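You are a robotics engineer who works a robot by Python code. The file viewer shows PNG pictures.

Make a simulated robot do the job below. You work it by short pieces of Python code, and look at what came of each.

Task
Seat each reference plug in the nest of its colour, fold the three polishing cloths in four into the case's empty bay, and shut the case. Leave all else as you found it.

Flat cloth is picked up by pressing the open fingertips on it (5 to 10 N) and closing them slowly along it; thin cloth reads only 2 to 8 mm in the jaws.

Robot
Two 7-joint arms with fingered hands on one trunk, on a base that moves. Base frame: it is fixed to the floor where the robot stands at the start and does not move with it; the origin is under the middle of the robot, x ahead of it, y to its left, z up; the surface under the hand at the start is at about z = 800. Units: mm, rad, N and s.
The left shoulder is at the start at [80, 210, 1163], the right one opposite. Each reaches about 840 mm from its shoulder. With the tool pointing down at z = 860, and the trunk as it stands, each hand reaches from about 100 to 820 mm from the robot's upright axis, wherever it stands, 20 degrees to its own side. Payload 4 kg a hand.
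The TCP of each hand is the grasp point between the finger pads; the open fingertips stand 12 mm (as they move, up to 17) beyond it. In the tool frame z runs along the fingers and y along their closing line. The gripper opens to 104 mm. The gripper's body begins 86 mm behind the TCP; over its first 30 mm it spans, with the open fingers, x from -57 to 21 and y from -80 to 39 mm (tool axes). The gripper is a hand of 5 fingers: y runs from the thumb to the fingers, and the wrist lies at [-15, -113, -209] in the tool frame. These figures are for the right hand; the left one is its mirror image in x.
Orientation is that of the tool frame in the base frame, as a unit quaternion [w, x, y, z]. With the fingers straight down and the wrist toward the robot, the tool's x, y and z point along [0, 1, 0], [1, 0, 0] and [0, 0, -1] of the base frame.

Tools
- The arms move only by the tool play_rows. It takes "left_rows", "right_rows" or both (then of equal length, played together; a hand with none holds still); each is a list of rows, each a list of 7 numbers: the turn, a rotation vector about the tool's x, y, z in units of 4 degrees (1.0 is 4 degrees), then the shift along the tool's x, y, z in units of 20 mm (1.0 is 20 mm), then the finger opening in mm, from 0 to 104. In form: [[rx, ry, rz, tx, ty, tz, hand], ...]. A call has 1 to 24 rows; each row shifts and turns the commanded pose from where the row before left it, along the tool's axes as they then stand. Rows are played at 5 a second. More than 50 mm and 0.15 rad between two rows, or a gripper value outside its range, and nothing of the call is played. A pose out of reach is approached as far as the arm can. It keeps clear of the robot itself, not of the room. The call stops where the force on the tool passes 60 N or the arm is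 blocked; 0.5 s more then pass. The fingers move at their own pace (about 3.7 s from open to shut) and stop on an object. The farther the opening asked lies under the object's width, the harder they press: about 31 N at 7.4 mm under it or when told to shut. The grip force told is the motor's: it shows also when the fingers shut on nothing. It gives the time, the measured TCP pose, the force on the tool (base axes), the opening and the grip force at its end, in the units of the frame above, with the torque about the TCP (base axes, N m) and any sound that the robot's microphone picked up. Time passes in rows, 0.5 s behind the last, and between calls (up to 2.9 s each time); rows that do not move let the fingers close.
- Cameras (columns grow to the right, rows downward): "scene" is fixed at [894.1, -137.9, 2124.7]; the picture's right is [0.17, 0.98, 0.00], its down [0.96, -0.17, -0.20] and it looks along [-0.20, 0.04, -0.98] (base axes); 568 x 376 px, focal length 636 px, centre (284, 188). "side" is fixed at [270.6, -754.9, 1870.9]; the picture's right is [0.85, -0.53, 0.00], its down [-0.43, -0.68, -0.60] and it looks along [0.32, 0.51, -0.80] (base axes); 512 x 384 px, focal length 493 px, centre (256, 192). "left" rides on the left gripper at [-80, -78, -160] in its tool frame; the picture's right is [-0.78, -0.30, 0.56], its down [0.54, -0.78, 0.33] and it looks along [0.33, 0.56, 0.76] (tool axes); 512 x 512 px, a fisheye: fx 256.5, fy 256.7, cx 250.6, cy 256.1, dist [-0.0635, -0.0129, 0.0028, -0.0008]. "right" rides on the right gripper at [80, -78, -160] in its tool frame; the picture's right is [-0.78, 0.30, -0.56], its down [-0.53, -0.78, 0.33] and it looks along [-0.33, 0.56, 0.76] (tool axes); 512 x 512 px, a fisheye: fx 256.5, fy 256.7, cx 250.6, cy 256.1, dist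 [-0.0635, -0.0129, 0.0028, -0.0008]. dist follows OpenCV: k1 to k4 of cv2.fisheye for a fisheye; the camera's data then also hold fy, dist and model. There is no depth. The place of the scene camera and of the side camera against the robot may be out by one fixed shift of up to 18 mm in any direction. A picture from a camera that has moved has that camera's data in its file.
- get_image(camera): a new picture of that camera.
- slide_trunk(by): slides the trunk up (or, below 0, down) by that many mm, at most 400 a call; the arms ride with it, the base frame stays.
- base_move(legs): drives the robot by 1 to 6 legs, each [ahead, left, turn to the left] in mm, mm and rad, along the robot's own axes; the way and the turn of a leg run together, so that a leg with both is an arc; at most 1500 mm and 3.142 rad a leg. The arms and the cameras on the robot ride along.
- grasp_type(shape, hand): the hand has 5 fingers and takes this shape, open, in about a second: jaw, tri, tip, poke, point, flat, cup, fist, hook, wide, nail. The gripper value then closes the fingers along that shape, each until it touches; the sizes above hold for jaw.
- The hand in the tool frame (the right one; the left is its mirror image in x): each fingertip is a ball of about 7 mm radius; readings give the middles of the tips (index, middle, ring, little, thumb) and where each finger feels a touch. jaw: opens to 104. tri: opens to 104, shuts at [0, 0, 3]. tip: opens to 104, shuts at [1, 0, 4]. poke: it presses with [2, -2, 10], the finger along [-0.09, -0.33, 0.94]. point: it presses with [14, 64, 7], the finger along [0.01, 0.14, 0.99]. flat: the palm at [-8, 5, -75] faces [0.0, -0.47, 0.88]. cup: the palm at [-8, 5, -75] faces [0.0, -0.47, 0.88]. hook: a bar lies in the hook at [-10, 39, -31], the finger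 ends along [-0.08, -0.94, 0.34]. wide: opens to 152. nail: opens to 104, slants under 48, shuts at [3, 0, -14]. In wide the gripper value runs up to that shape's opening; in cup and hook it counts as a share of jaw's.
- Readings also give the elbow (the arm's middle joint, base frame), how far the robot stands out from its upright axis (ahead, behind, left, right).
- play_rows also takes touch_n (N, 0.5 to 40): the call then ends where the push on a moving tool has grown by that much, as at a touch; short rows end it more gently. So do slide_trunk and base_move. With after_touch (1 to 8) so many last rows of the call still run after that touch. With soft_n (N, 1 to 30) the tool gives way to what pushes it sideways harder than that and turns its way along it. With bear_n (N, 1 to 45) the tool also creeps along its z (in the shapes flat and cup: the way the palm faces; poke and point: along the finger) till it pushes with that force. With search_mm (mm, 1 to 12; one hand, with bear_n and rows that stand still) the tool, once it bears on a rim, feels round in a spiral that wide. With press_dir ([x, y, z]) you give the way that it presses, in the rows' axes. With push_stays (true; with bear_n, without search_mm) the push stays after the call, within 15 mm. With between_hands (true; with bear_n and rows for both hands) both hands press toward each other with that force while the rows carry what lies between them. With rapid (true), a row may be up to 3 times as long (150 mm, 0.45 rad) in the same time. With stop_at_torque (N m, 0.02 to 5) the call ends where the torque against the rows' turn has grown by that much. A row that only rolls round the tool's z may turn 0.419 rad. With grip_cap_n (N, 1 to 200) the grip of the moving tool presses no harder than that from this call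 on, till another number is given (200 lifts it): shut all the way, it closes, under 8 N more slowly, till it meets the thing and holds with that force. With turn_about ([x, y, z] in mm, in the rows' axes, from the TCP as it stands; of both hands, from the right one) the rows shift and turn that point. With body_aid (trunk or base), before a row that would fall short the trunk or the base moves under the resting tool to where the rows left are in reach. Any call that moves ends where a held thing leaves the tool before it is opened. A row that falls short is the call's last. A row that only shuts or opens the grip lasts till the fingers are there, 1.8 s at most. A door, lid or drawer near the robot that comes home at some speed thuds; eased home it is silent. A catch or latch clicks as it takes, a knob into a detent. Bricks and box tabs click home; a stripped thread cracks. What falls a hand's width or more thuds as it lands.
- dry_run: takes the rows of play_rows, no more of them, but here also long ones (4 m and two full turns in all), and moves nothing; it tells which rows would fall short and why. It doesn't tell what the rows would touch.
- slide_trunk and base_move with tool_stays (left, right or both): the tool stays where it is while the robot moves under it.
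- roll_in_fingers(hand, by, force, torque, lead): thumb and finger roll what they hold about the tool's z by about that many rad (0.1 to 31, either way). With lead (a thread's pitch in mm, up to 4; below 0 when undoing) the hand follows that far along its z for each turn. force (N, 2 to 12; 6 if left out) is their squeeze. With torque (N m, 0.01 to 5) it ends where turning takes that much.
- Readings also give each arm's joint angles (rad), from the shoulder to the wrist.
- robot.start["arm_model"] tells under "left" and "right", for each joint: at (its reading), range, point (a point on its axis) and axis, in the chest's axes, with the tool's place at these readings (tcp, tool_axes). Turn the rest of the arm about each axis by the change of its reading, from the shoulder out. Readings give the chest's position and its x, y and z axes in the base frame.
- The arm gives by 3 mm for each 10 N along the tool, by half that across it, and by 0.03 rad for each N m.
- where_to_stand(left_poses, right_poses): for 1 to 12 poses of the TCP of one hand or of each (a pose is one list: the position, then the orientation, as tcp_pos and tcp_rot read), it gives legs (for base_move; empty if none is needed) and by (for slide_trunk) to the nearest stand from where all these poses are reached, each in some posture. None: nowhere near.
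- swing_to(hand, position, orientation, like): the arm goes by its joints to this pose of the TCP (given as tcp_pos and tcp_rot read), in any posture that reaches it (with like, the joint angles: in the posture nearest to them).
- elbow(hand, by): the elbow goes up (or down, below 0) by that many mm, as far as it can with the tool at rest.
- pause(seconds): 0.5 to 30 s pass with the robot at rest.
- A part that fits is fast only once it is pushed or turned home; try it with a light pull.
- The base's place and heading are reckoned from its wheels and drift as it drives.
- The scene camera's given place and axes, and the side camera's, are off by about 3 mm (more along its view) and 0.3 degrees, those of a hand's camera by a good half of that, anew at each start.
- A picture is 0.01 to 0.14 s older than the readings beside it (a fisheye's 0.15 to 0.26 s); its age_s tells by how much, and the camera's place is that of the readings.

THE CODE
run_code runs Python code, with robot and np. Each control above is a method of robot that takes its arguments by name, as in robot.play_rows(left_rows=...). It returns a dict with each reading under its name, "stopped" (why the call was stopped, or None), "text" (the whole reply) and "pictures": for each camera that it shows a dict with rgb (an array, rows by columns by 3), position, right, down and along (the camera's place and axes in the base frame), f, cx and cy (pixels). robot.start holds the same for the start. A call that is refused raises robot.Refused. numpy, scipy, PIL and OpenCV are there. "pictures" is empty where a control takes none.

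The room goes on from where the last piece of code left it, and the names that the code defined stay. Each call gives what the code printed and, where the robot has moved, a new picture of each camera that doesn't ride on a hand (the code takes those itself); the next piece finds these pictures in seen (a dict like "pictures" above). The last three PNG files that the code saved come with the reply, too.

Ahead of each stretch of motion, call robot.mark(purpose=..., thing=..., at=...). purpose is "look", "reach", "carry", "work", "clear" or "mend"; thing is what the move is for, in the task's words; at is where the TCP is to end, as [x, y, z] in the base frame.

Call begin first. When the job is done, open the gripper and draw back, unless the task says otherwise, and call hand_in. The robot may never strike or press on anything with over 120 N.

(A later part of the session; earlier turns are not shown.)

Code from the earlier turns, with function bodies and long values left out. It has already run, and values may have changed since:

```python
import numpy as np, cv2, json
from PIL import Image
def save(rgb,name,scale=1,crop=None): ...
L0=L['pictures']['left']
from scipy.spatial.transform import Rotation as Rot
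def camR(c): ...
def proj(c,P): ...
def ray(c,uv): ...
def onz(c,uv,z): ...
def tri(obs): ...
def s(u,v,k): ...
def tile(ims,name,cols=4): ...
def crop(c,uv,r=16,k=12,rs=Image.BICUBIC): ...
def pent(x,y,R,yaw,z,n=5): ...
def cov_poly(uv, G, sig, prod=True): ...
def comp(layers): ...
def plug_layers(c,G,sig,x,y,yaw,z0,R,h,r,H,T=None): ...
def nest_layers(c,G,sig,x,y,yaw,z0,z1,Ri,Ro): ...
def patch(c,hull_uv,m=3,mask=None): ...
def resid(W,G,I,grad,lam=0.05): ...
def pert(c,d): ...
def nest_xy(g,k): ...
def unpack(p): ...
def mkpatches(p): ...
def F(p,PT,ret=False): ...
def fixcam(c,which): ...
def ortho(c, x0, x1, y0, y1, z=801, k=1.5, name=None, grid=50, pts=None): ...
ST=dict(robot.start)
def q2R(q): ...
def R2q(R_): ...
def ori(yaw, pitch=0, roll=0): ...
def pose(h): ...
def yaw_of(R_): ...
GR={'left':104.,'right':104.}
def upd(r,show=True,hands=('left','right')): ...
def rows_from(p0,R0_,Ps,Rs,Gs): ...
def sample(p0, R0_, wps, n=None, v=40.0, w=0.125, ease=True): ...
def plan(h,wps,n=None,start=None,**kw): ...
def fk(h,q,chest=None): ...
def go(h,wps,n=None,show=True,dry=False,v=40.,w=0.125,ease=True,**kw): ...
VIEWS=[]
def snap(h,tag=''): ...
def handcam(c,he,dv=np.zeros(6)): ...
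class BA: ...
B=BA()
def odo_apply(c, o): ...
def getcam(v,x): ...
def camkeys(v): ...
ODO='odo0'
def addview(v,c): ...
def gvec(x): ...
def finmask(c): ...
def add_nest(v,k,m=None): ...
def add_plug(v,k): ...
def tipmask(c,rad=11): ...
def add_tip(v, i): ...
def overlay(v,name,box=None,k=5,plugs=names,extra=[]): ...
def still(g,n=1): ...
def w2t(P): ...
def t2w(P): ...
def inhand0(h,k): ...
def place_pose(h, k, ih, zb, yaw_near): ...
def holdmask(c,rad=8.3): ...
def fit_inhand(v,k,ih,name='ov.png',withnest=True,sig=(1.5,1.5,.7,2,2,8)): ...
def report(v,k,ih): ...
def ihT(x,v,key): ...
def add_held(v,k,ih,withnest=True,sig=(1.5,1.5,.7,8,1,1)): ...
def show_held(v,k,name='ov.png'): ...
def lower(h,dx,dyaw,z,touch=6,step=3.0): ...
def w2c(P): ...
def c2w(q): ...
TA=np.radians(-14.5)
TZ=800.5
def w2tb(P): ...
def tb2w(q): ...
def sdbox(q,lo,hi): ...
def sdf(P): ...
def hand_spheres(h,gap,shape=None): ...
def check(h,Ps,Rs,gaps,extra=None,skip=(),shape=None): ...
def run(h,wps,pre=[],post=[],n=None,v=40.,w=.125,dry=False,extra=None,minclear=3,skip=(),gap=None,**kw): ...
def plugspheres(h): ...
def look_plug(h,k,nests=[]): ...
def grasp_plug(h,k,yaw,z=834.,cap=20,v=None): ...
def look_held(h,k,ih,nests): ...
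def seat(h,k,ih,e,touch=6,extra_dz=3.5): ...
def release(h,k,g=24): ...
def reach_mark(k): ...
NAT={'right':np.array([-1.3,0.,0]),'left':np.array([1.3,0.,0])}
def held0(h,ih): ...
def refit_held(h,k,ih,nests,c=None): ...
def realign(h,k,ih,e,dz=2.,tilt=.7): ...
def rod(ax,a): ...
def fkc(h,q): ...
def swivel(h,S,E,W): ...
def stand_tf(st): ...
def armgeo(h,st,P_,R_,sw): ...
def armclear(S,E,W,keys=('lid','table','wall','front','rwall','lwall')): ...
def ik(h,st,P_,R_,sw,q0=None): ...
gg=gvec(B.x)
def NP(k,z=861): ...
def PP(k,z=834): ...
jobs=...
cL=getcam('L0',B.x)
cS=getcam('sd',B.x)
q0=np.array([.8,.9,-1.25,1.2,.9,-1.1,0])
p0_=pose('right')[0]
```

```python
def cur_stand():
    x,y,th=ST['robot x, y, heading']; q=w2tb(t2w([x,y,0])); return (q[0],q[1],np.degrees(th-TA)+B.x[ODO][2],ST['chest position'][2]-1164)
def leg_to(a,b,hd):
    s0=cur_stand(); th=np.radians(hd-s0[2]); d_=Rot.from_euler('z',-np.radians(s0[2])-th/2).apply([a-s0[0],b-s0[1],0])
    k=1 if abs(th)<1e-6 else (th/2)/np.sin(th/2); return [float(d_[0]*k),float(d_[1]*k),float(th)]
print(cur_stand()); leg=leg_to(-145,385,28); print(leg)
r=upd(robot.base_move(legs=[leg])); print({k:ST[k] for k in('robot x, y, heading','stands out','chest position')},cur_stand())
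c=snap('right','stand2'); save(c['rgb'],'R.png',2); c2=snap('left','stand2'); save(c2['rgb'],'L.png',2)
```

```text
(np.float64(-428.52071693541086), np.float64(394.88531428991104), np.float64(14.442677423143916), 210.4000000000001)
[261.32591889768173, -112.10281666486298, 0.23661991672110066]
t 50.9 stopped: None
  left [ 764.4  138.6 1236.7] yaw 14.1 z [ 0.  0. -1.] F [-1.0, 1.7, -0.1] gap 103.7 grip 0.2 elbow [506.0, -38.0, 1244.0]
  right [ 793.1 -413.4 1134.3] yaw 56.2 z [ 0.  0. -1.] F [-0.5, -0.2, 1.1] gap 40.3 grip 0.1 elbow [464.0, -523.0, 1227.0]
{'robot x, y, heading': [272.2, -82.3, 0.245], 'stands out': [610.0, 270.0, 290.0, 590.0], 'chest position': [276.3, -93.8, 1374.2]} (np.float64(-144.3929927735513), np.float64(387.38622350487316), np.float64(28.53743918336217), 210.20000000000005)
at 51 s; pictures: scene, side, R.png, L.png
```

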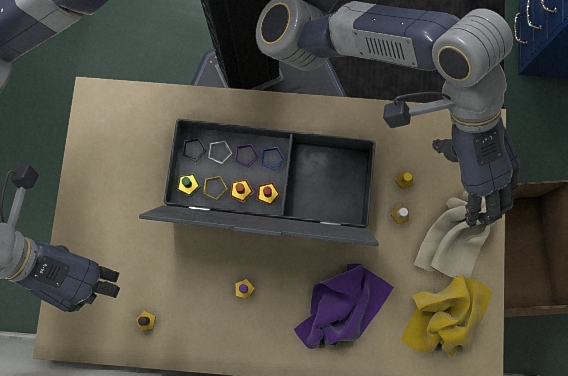

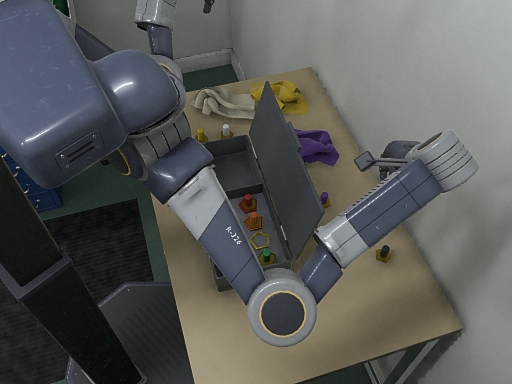

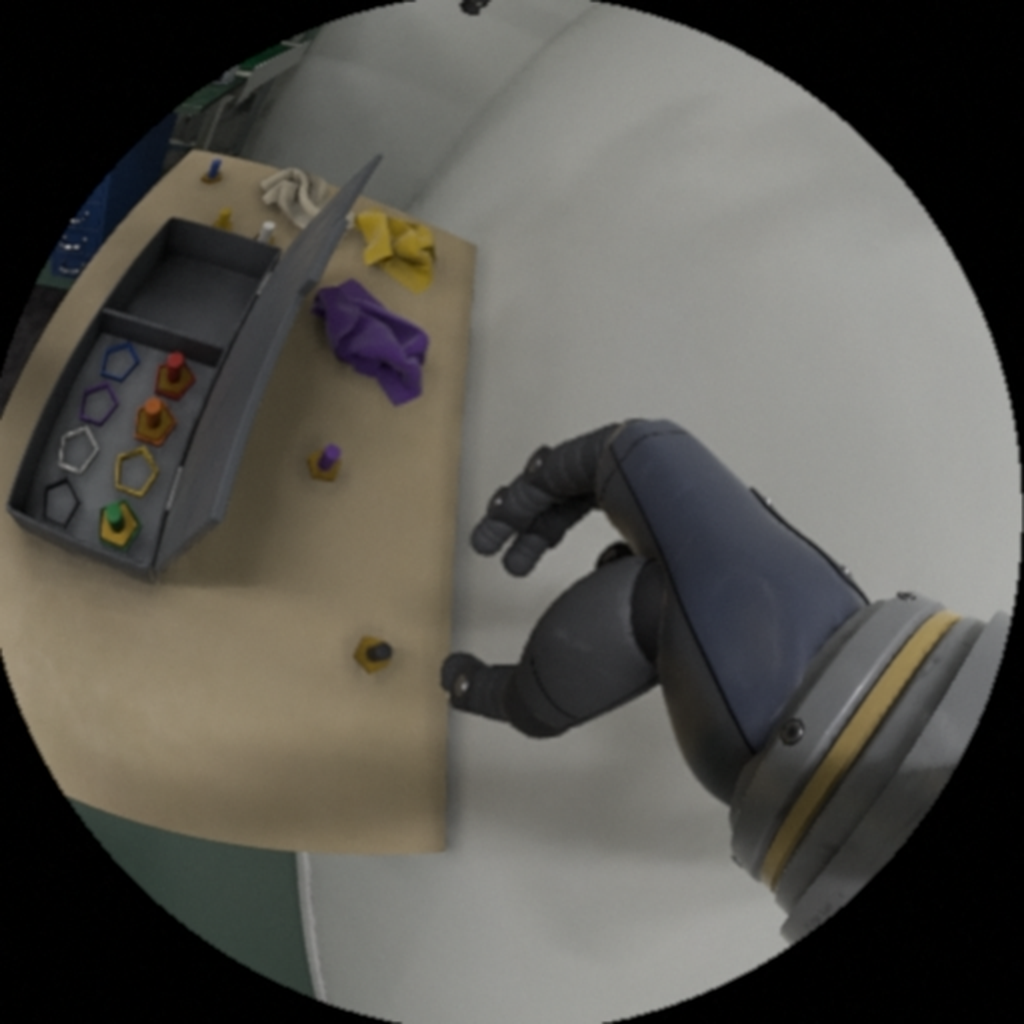

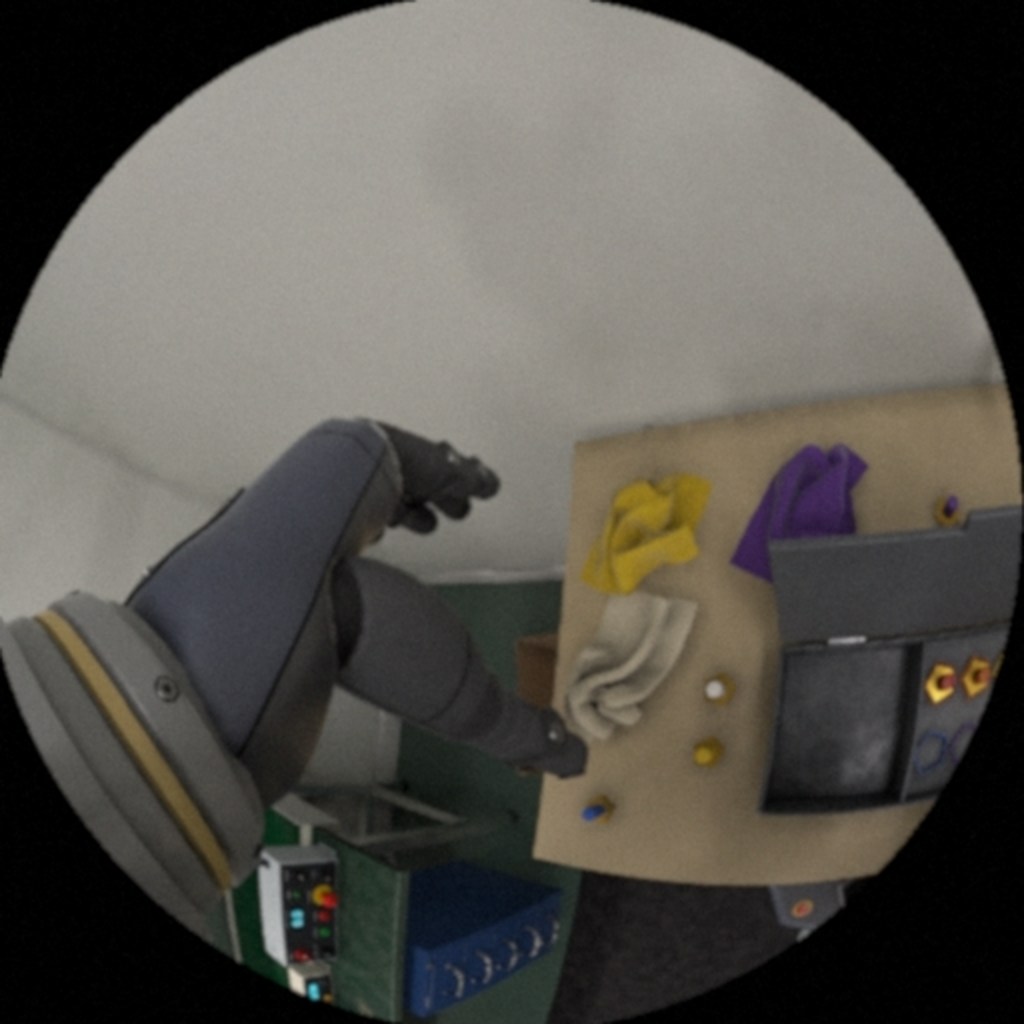

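```python
def new_odo(name):
    global ODO
    B.var(name,B.x[ODO].copy(),[10,10,1.5]); ODO=name
new_odo('odo1')
addview('R20',VIEWS[-2]); addview('L20',VIEWS[-1])
for k in['blue','purple','white','yellow','black']: add_nest('R20',k)
for k in['black','purple']: add_plug('R20',k)
for k in['white','yellow','blue']: add_plug('L20',k)
B.solve(free=[ODO],it=8); B.solve(free=[ODO],it=5); B.solve(it=5)
for k in[ODO,'dv_R20','dv_L20','he_left','he_right','g','p_purple','p_black']: print(k,B.x[k],B.sd[k])
overlay('R20','ov.png',(0,100,240,350),plugs=['black','purple'])
def tw(a,b,z): return w2t(tb2w([a,b,z]))
def oT(psi,pitch=0,roll=0): return ori(psi-14.5-B.x[ODO][2],pitch,roll)
def armcheck(h,Ps,Rs,sws=(45,60,75),st=None):
    st=st or cur_stand(); out={}
    for sw in sws:
        best=(1e9,); Dm=0
        for i,(p_,R_) in enumerate(zip(Ps,Rs)):
            S,E,W,D=armgeo(h,st,t2w(p_),R_,sw); k,d_=min(armclear(S,E,W).items(),key=lambda t:t[1]); Dm=max(Dm,D)
            if d_<best[0]: best=(d_,k,i)
        out[sw]=best
    return out,round(Dm)
def nowarm(h):
    a,b,pt=fk(h,ST[h+'_joint angles']); pt=t2w(pt); return round(swivel(h,pt[1],pt[3],pt[5])),armclear(pt[1],pt[3],pt[5])
print(nowarm('right'))
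Pq=w2t(PP('purple',868))
wps=[(tw(438,255,1010),oT(92),40),(tw(432,345,905),oT(110),40),(Pq,oT(112),40)]
rows,Ps,Rs=plan('right',wps); print(armcheck('right',Ps,Rs)); run('right',wps,dry=True)
run('right',wps+[(Pq-[0,0,34],None)],dry=True)
```

```text
odo1 [-4.   -1.23 -0.34] [0.84 0.87 0.11]
dv_R20 [-0.1  -0.22  0.09 -0.04  0.02  0.03] [0.48 0.48 0.44 0.06 0.07 0.06]
dv_L20 [ 0.09  0.21  0.02  0.05 -0.02 -0.01] [0.48 0.48 0.49 0.06 0.06 0.07]
he_left [ 0.    1.38  3.45 -0.    0.08  0.05] [0.94 0.93 0.89 0.12 0.1  0.1 ]
he_right [-2.9   1.85 -1.56  0.17  0.05  0.16] [0.42 0.47 0.66 0.07 0.07 0.07]
g [ 592.73 -194.21   73.24   54.86   75.91] [0.43 0.39 0.07 0.07 0.13]
p_purple [ 834.35 -206.75   11.54] [0.58 0.56 1.77]
p_black [ 862.26 -412.06   35.27] [0.61 0.57 1.31]
(52, {'lid': 272.0, 'table': 364.0, 'wall': 144.0, 'front': 374.0, 'rwall': 371.0, 'lwall': 607.0})
({45: (38.0, 'lid', 10), 60: (50.0, 'lid', 10), 75: (62.0, 'lid', 10)}, 557)
11 rows; clear {'lid': (19.0, 9, (86, -88, -173))} | ['every row is in reach']
12 rows; clear {'lid': (19.0, 9, (86, -88, -173)), 'table': (22.5, 11, (7, 27, 4))} | ['every row is in reach']
at 51 s; pictures: scene, side, ov.png
```

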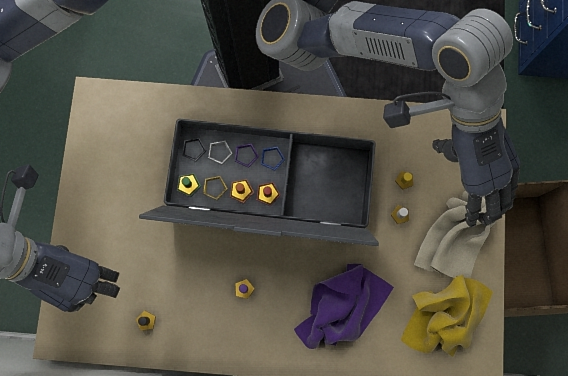

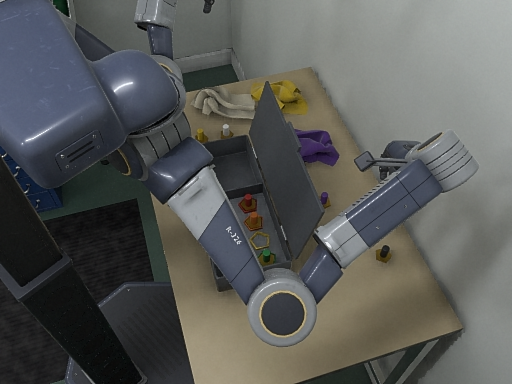

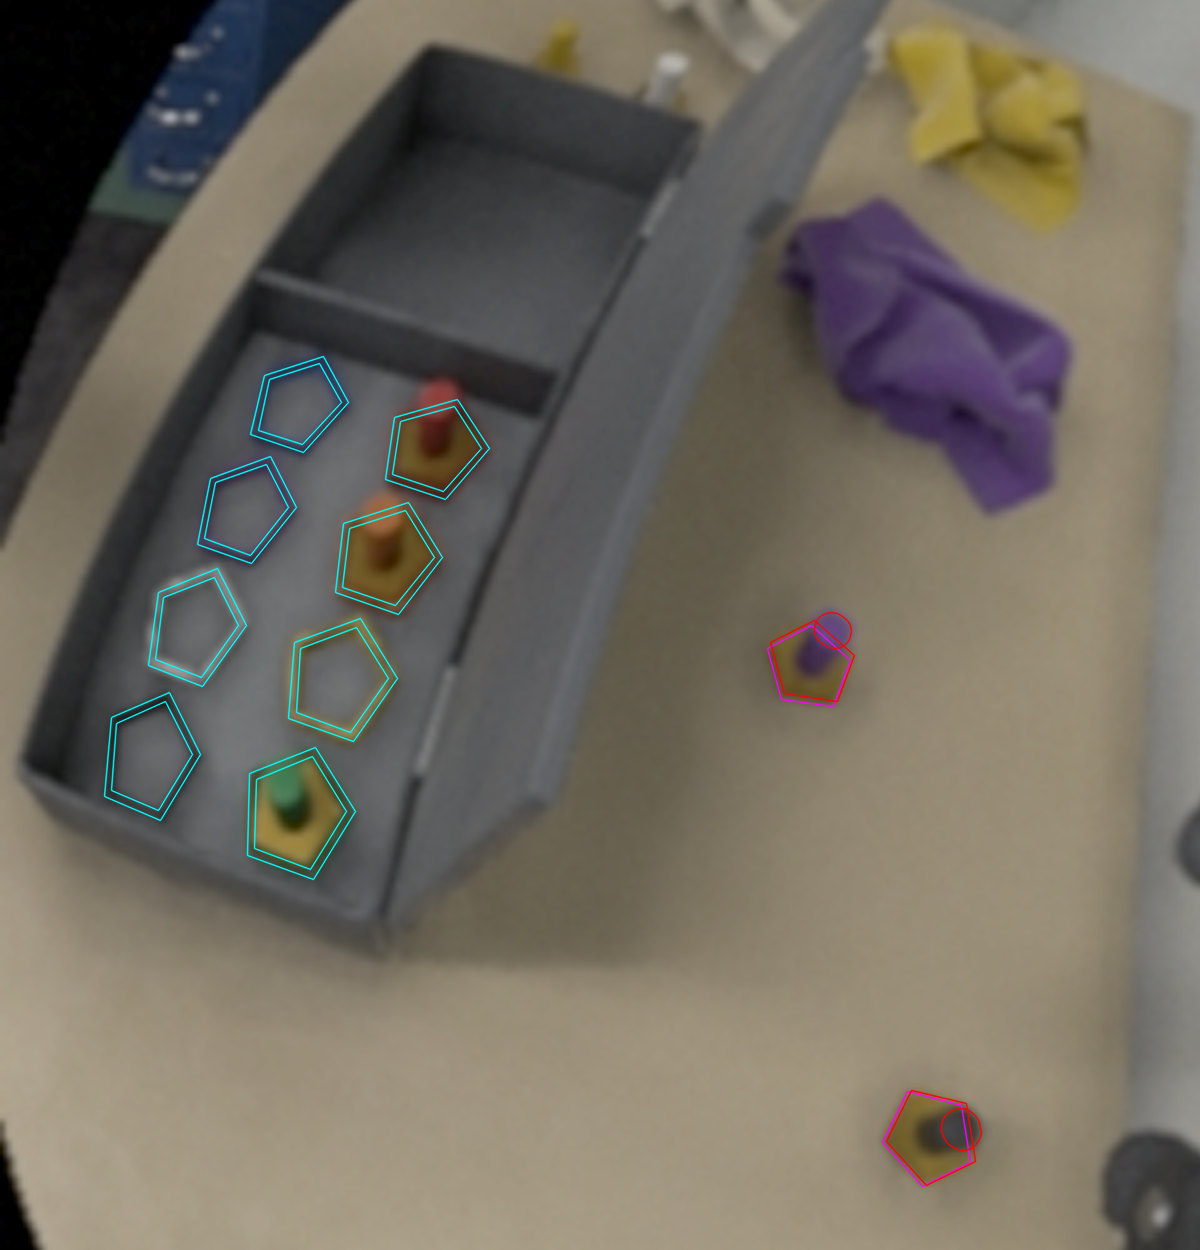

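```python
def draw_model(which,hands,name,box,k):
    c=getcam('sc' if which=='scene' else 'sd',B.x); im=cv2.resize(robot.get_image(camera=which)['pictures'][which]['rgb'],None,fx=k,fy=k,interpolation=cv2.INTER_CUBIC)
    for h in hands:
        p_,R_=pose(h); S=hand_spheres(h,ST[h+'_finger_gap']); W=t2w(R_.apply(S[:,:3])+p_)
        a,b,pt=fk(h,ST[h+'_joint angles']); pt=t2w(pt); t=np.linspace(0,1,13)[:,None]
        W=np.vstack([W,pt[5]+(pt[3]-pt[5])*t]); rad=np.r_[S[:,3],48,44,np.full(9,38.),48,58]
        for P_,r_ in zip(W,rad):
            uv=(proj(c,P_)[0]+.5)*k; cv2.circle(im,(int(uv[0]),int(uv[1])),int(r_*c['f']*k/((P_-c['position'])@c['along'])),(255,255,0),1)
    Image.fromarray(im).crop([b*k for b in box]).save(name)
draw_model('scene',['right'],'a.png',(0,150,140,330),6); draw_model('side',['right'],'b.png',(240,110,500,360),4)
```

```text
at 51 s; pictures: a.png, b.png
```

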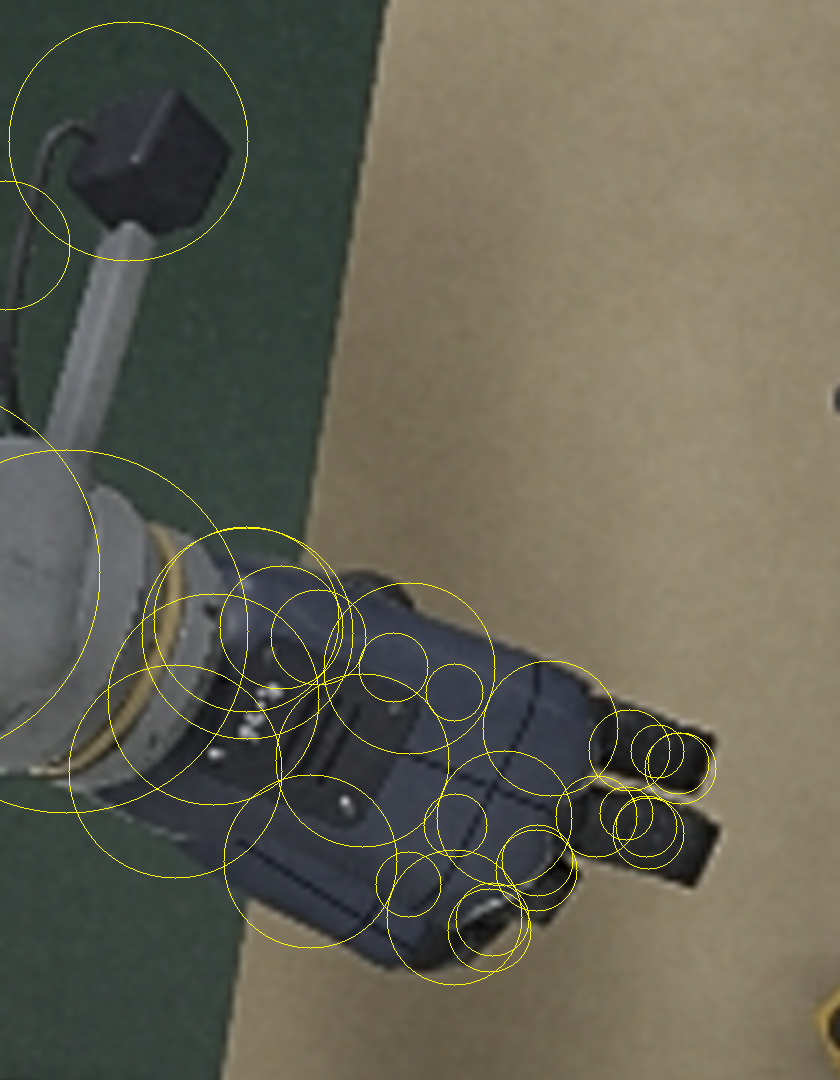

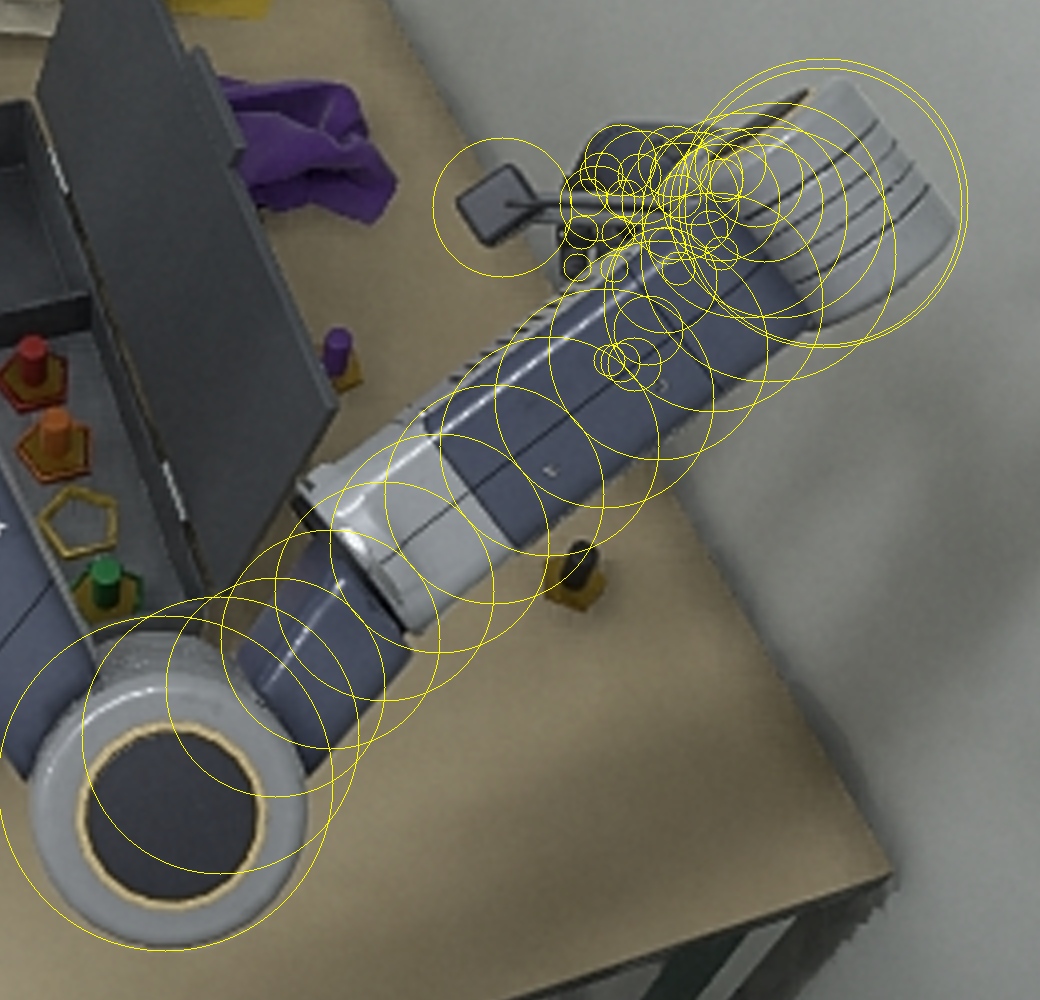

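```python
_hs=hand_spheres
def hand_spheres(h,gap,shape=None):
    S=_hs(h,gap,shape); sh=shape or ST[h+'_shape']
    if sh in('tri','jaw'): S=np.vstack([S,[-9.5 if h=='right' else 9.5,min(gap/2+7+25,66),-30,9]])
    return S
X,Y=reach_mark('purple')
wps=[(tw(445,255,1010),oT(94),40),(tw(440,345,905),oT(111),40),(Pq+oT(113).apply([1,0,0]),oT(113),40)]
run('right',wps,v=32,w=.11); print(nowarm('right'))
c=snap('right','pre purple'); save(c['rgb'],'R.png',2)
v=look_plug('right','purple',[])
```

```text
13 rows; clear {'lid': (20.3, 12, (86, -88, -173))} | ['every row is in reach']
t 54.0 stopped: None
  right [ 837.9 -204.2  867.5] yaw 98.6 z [-0.  0. -1.] F [0.0, -0.3, 1.1] gap 40.3 grip 0.0 elbow [593.0, -385.0, 1173.0]
    right joints allow a turn about the tool's z of : [3.84, -0.524]
  err [-0.08  0.07 -0.5 ] [-0.23 -0.02  0.24]
(58, {'lid': 45.0, 'table': 227.0, 'wall': 69.0, 'front': 280.0, 'rwall': 230.0, 'lwall': 388.0})
R19 plug purple [ 833.96 -206.4    11.57] was [ 834.35 -206.75   11.54] dv [ 0.07 -0.41 -0.29 -0.03  0.   -0.01] ps [800.52  20.67   5.63   8.22  37.78]
at 54 s; pictures: scene, side, R.png
```

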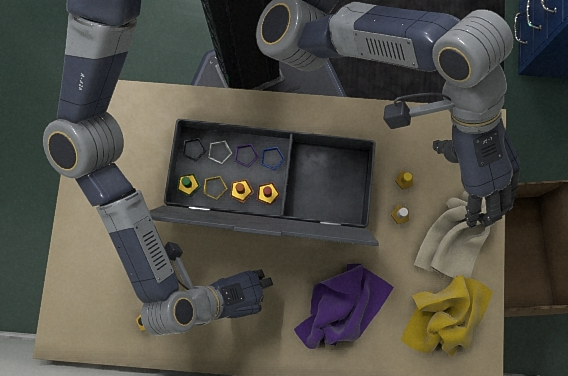

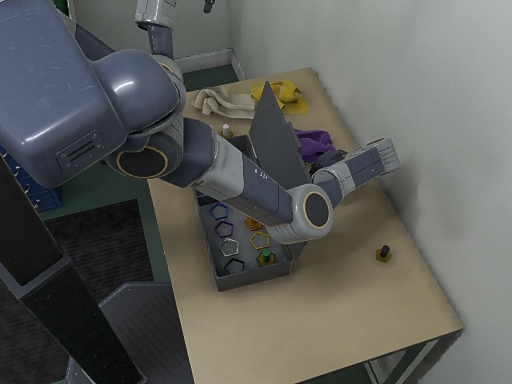

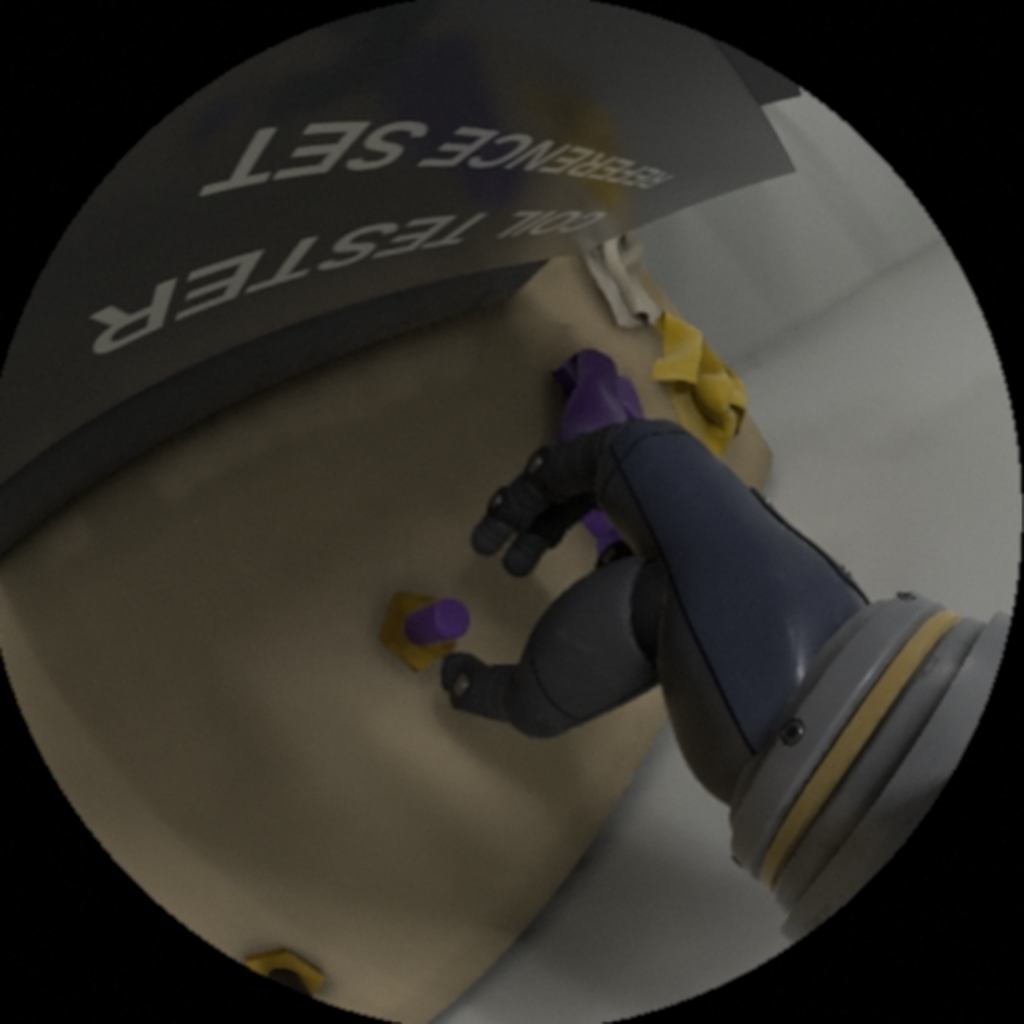

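```python
def grasp_plug(h,k,psi,z=834.,cap=12,v=None):
    X,Y,_=B.x['p_'+k]; R_=oT(psi)
    tgt=w2t(np.array([X,Y,z]))-R_.apply(NAT[h])
    if v: tgt[:2]-=B.x['dv_'+v][:2]
    rows,Ps,Rs=plan(h,[(tgt,R_,GR[h])],n=4)
    rows+=still(0,2)
    r=robot.play_rows(**{h+'_rows':rows},grip_cap_n=cap); GR[h]=0; upd(r,hands=(h,)); print(' tgt',tgt,'tips',ST[h+'_fingertips'])
    assert ST[h+'_finger_gap']>4 and sum(t is not None for t in r[h+'_touch'])>=2
    X,Y,a=B.x['p_'+k]; p_,R_=pose(h)
    return held0(h,(NAT[h]+[0,0,p_[2]-TZ], R_.inv()*Rot.from_euler('z',a-B.x[ODO][2],degrees=True)))
IH=grasp_plug('right','purple',113,v=v); print(nowarm('right'))
P_,R_=place_pose('right','purple',IH,843,88); print(P_,yaw_of(R_)); p0_=pose('right')[0]
wps=[(p0_+[3,-3,38],None),(tw(442,320,900),oT(112)),(tw(425,190,925),oT(108)),(tw(320,140,928),R_),(tw(200,195,928),R_),(tw(162,320,926),R_),(P_+[0,0,25],R_),(P_,R_)]
rows,Ps,Rs=plan('right',wps); print(armcheck('right',Ps,Rs)); run('right',wps,dry=True,extra=plugspheres('right'))
```

```text
t 57.4 stopped: None
  right [ 838.  -202.9  833.8] yaw 99.1 z [-0. -0. -1.] F [1.0, 0.9, 2.2] gap 10.8 grip 12.5 elbow [602.0, -363.0, 1170.0]
    left_mean force : [-0.89, 1.73, -0.07]
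    right_mean force : [1.09, 0.74, 2.33]
    right_touch : [[5.4, 4.8, 4.1], [-4.5, 4.9, 4.1], None, None, [0.2, -9.8, 1.9]]
    right joints allow a turn about the tool's z of : [3.665, -0.175]
 tgt [ 837.19 -202.65  834.  ] tips [[8.1, 8.5, 4.1], [-7.6, 8.2, 3.6], [-24.1, -7.4, -61.2], [-36.1, -6.9, -67.4], [0.5, -16.3, 2.6]]
(58, {'lid': 29.0, 'table': 194.0, 'wall': 68.0, 'front': 274.0, 'rwall': 212.0, 'lwall': 372.0})
[ 565.79 -155.24  876.31] 88.73431688299976
({45: (31.0, 'lid', 0), 60: (42.0, 'lid', 0), 75: (53.0, 'lid', 0)}, 570)
21 rows; clear {'front': (24.7, 20, (7, 13, 4)), 'rwall': (23.7, 15, (-2, -15, 30)), 'lid': (25.8, 1, (86, -88, -173)), 'table': (14.9, 0, (-13, 12, 30))} | ['every row is in reach']
at 57 s; pictures: scene, side
```

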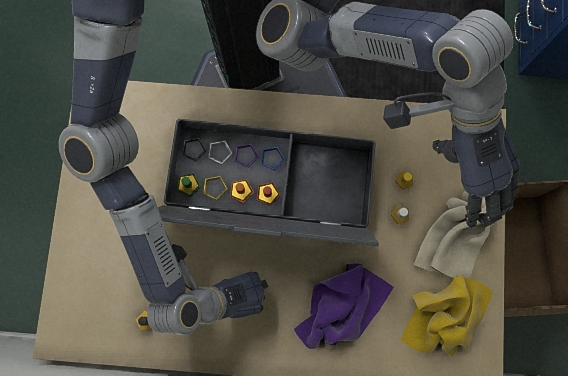

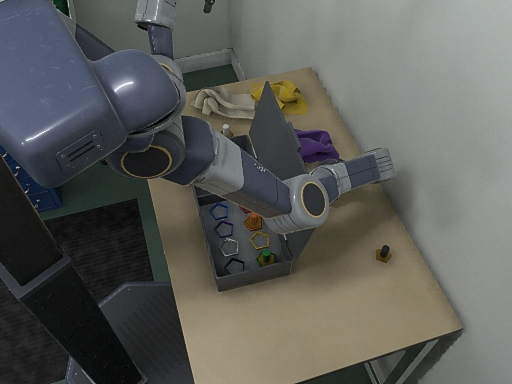

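```python
robot.mark(purpose='carry',thing='purple reference plug',at=[float(P_[0]),float(P_[1]),861])
run('right',wps,extra=plugspheres('right'))
print(nowarm('right'),ST['right_joint angles'],ST['right_fingertips'])
c=snap('right','hover purple'); save(c['rgb'],'R.png',2)
v,IH2,e=refit_held('right','purple',IH,['white','black'])
```

```text
21 rows; clear {'front': (24.7, 20, (7, 13, 4)), 'rwall': (23.7, 15, (-2, -15, 30)), 'lid': (25.8, 1, (86, -88, -173)), 'table': (14.9, 0, (-13, 12, 30))} | ['every row is in reach']
t 63.1 stopped: None
  right [ 566.  -155.5  876.3] yaw 88.9 z [-0. -0. -1.] F [0.0, 0.3, -0.2] gap 9.0 grip 12.4 elbow [497.0, -513.0, 1229.0]
    right_touch : [[6.3, 5.2, 3.6], [-4.7, 5.4, 3.9], None, None, [-0.2, -10.5, 1.9]]
    right joints allow a turn about the tool's z of : [0.175, -4.014]
  err [ 0.21 -0.26 -0.01] [-0.1  -0.25 -0.12]
(89, {'lid': 95.0, 'table': 236.0, 'wall': 363.0, 'front': 183.0, 'rwall': 169.0, 'lwall': 372.0}) [1.398, 1.014, -2.482, 1.819, 1.11, -0.456, -0.688] [[8.1, 8.5, 4.1], [-7.8, 8.9, 4.5], [-24.7, -3.2, -65.9], [-36.2, -6.2, -70.1], [1.1, -13.7, 3.3]]
[(np.float64(21.8), np.float64(174.2)), (np.float64(21.2), np.float64(175.6)), (np.float64(21.2), np.float64(175.6)), (np.float64(21.2), np.float64(175.7)), (np.float64(21.1), np.float64(176.7)), (np.float64(31.4), np.float64(195.5))]
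R20 ih [ -0.51   0.82  33.28 176.71   1.78  -0.5 ] dv [-0.72 -0.79 -0.39 -0.03  0.05 -0.13]
plug bottom - nest [-2.69 -0.49 15.1 ] dyaw 0.4 axis [-0.01  0.03  1.  ]
at 63 s; pictures: scene, side, R.png, ov.png
```

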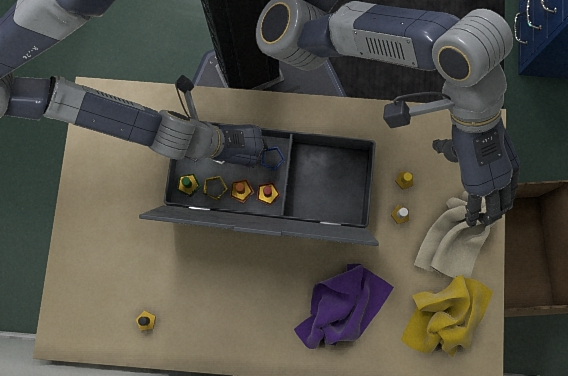

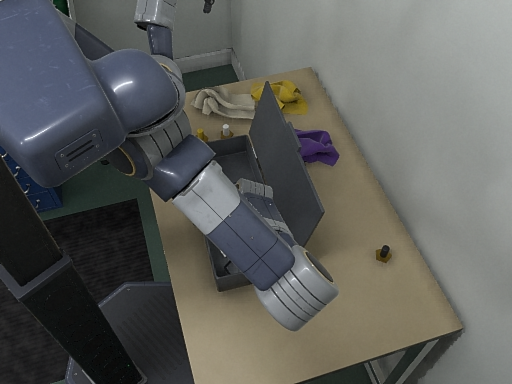

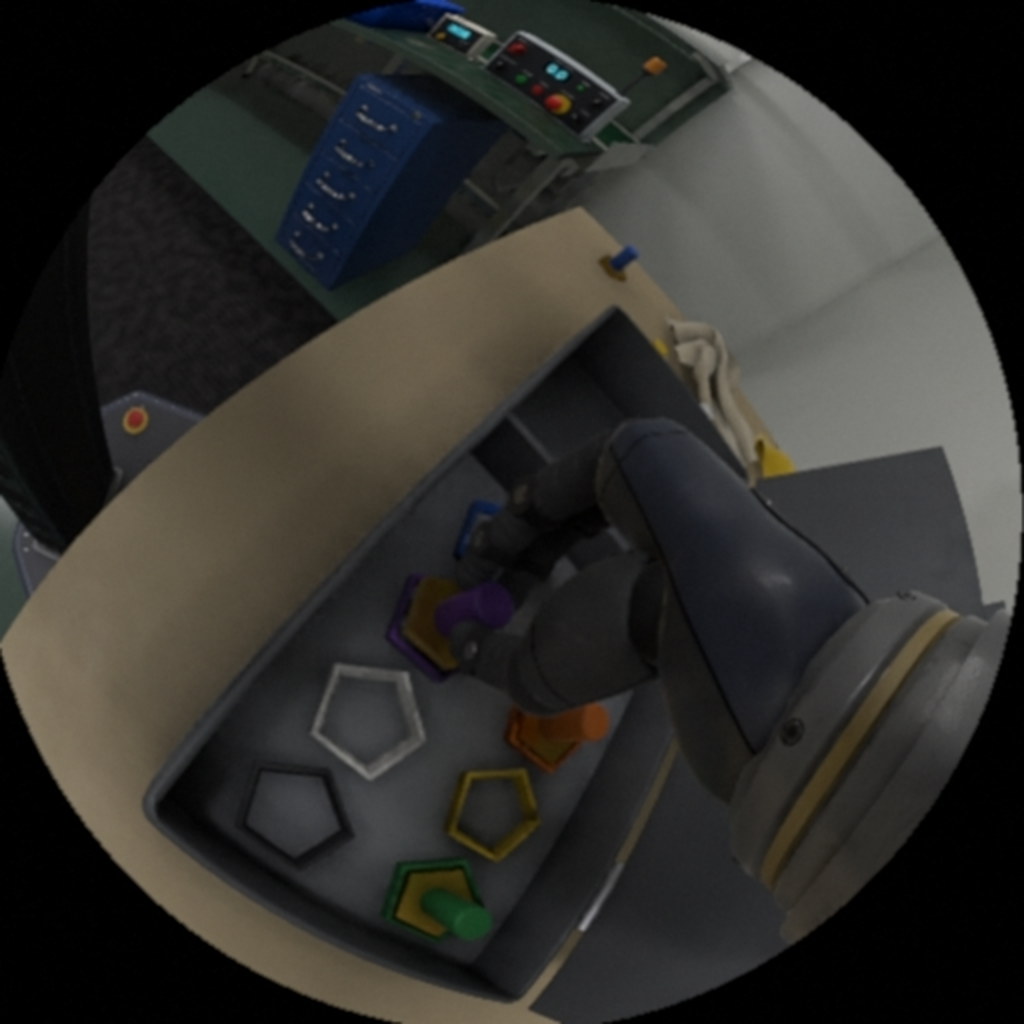

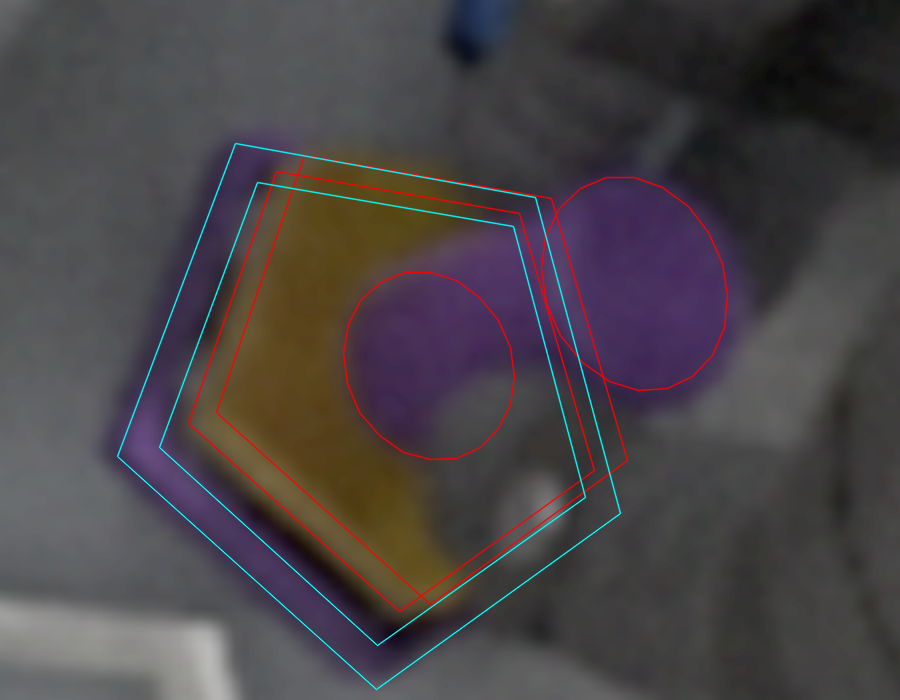

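```python
seat('right','purple',IH2,e)
```

```text
clear {'front': (23.6, 4, (7, 23, -10))} open {'front': (21.8, 0, (7, 30, -10))}
t 65.0 stopped: stopped in row 6 (right hand): the force on the tool changed by as much as was asked; the commanded pose now lies on the row's line, as far along as the tool got
  right [ 568.5 -154.4  861.9] yaw 88.3 z [ 0. -0. -1.] F [-0.8, -0.7, 3.1] gap 8.3 grip 12.5 elbow [499.0, -508.0, 1222.0]
    right_touch : [[6.2, 4.9, 4.3], [-4.8, 5.7, 4.1], None, None, [0.5, -10.0, 3.0]]
    right joints allow a turn about the tool's z of : [0.175, -4.014]
    stopped in row 6 (right hand) : the force on the tool changed by as much as was asked; the commanded pose now lies on the row's line, as far along as the tool got
expected seat z 861.2, got 861.9 xy err [-0.18  0.58]
at 65 s; pictures: scene, side, seat.png
```

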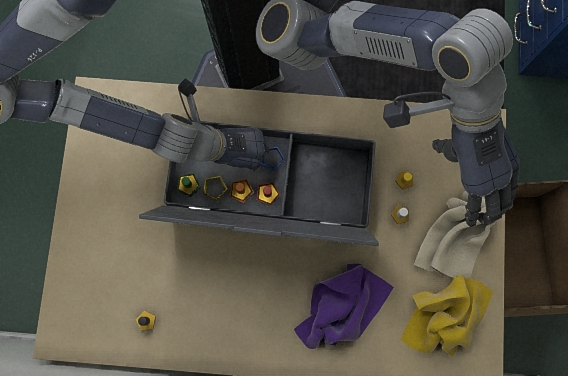

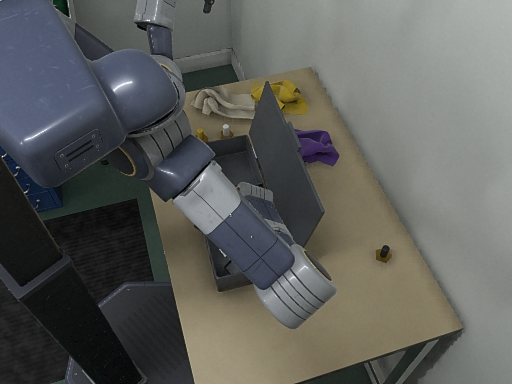

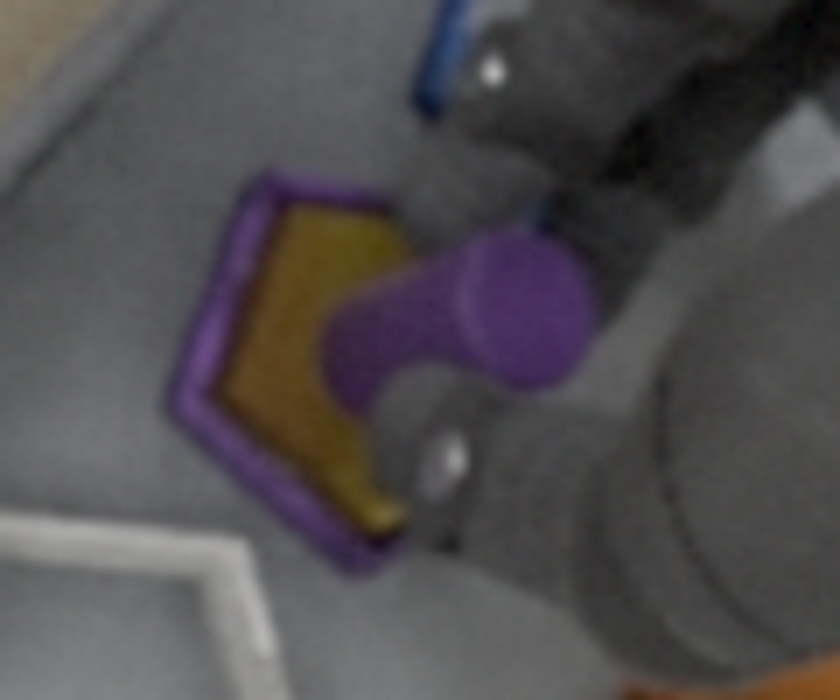

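```python
release('right','purple')
p0_=pose('right')[0]; X,Y=reach_mark('black')
wps=[(p0_+[0,-2,30],None,24),(tw(170,290,912),oT(100),40),(tw(250,170,912),oT(85),40),(tw(380,160,905),oT(68),40),(tw(490,205,885),oT(57),40),(np.array([X,Y,868])+oT(56).apply([1,0,0]),oT(56),40)]
rows,Ps,Rs=plan('right',wps); print(armcheck('right',Ps,Rs,sws=(50,90)))
run('right',wps); print(nowarm('right'))
c=snap('right','pre black'); save(c['rgb'],'R.png',2)
v=look_plug('right','black',[])
```

```text
t 66.7 stopped: None
  right [ 568.5 -154.8  861.2] yaw 88.3 z [ 0. -0. -1.] F [-0.4, 0.5, 0.8] gap 22.3 grip 0.1 elbow [499.0, -508.0, 1223.0]
    left_mean force : [-0.07, 0.76, -0.97]
    right_mean force : [-0.42, 0.07, 1.52]
    right joints allow a turn about the tool's z of : [0.175, -4.014]
({50: (93.0, 'lid', 0), 90: (93.0, 'lid', 0)}, 544)
17 rows; clear {'front': (25.6, 0, (7, 19, 4)), 'lid': (17.2, 8, (-9, 52, -30))} | ['every row is in reach']
t 70.6 stopped: None
  right [ 867.5 -406.3  867.5] yaw 41.8 z [-0. -0. -1.] F [-0.4, -0.4, 2.1] gap 36.7 grip 0.1 elbow [549.0, -502.0, 1257.0]
    right joints allow a turn about the tool's z of : [0.524, -0.524]
  err [-0.38  0.83 -0.5 ] [0.26 0.01 0.14]
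(105, {'lid': 124.0, 'table': 228.0, 'wall': 100.0, 'front': 374.0, 'rwall': 253.0, 'lwall': 539.0})
R22 plug black [ 861.57 -412.16   35.12] was [ 861.89 -411.92   35.21] dv [ 0.28  0.9  -0.05  0.06 -0.02  0.03] ps [800.8   20.69   5.84   8.27  38.14]
at 71 s; pictures: scene, side, R.png
```

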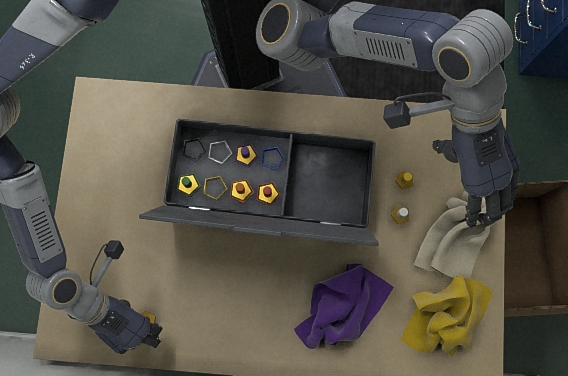

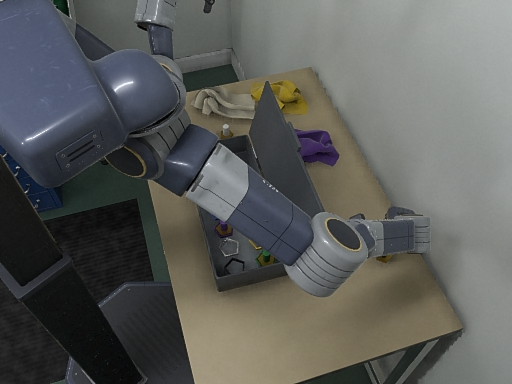

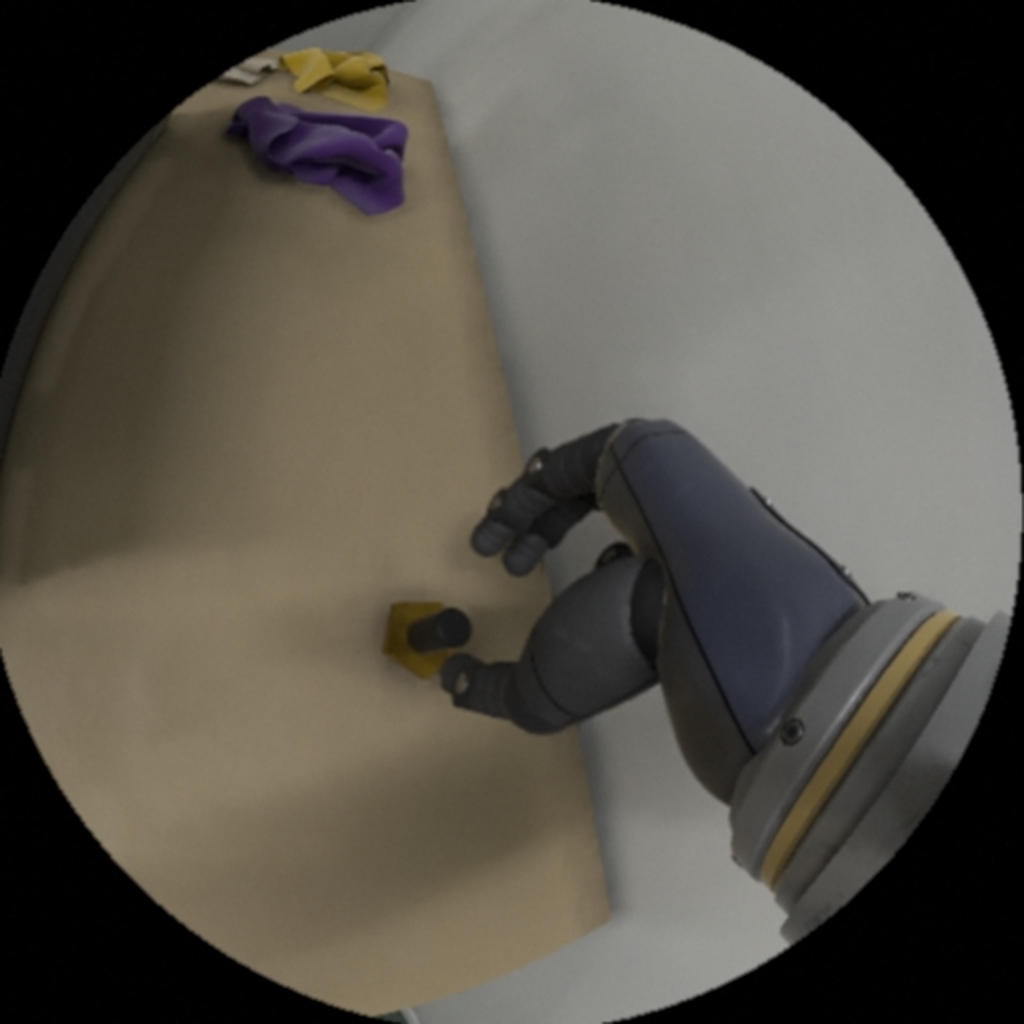

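```python
IH=grasp_plug('right','black',56,v=v)
p0_=pose('right')[0]
robot.mark(purpose='carry',thing='black reference plug',at=[533,-261,861])
# where the hand should ride so that it ends over the black nest
s0=cur_stand(); tgt3=(-300,780,0); nb=w2tb(NP('black'))[:2]
rel=np.r_[nb-tgt3[:2],0]; q=Rot.from_euler('z',s0[2],degrees=True).apply(rel)[:2]+s0[:2]; print(q)
wps=[(p0_+[0,0,50],None),(tw(q[0],q[1],1150),oT(22+s0[2]))]
rows,Ps,Rs=plan('right',wps); print(armcheck('right',Ps,Rs,sws=(50,100)))
run('right',wps,extra=plugspheres('right')); print(nowarm('right'),ST['right_fingertips'],ST['stands out'])
leg=leg_to(*tgt3); print(leg)
```

```text
t 74.3 stopped: None
  right [ 867.3 -408.8  834.7] yaw 42.0 z [-0. -0. -1.] F [2.2, -0.5, 0.6] gap 9.0 grip 12.0 elbow [551.0, -484.0, 1228.0]
    left_mean force : [-1.36, 1.38, -1.14]
    right_mean force : [1.71, -0.65, 1.61]
    right_touch : [[4.4, 6.3, 3.7], [-6.0, 7.7, 3.4], None, None, [-0.4, -8.5, 2.7]]
    right joints allow a turn about the tool's z of : [0.524, -0.349]
 tgt [ 866.77 -408.45  834.  ] tips [[9.3, 9.4, 4.2], [-8.7, 11.9, 4.0], [-25.4, -6.2, -63.4], [-35.5, -7.7, -69.9], [0.1, -14.7, 3.3]]
[487.28 158.65]
({50: (98.0, 'lid', 0), 100: (98.0, 'wall', 0)}, 555)
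11 rows; clear {'table': (14.3, 0, (-2, 17, 30))} | ['every row is in reach']
t 77.6 stopped: None
  right [ 831.9 -460.  1149.7] yaw 36.5 z [ 0.  0. -1.] F [0.5, 0.5, 1.0] gap 8.3 grip 12.5 elbow [460.0, -553.0, 1450.0]
    right_touch : [[4.1, 4.8, 2.7], [-6.6, 9.0, 3.3], None, None, [-1.3, -7.7, 2.4]]
    right joints allow a turn about the tool's z of : [0.0, -1.92]
  err [-1.38 -1.41 -0.3 ] [-0.26  0.   -0.47]
(113, {'lid': 322.0, 'table': 509.0, 'wall': 132.0, 'front': 458.0, 'rwall': 458.0, 'lwall': 608.0}) [[7.9, 6.2, 3.0], [-8.1, 13.2, 4.4], [-25.8, -4.5, -65.0], [-36.7, -5.0, -70.6], [0.6, -13.0, 3.4]] [610.0, 270.0, 290.0, 610.0]
[-53.218259305859405, 421.1474516273258, -0.48912964636048845]
at 78 s; pictures: scene, side
```

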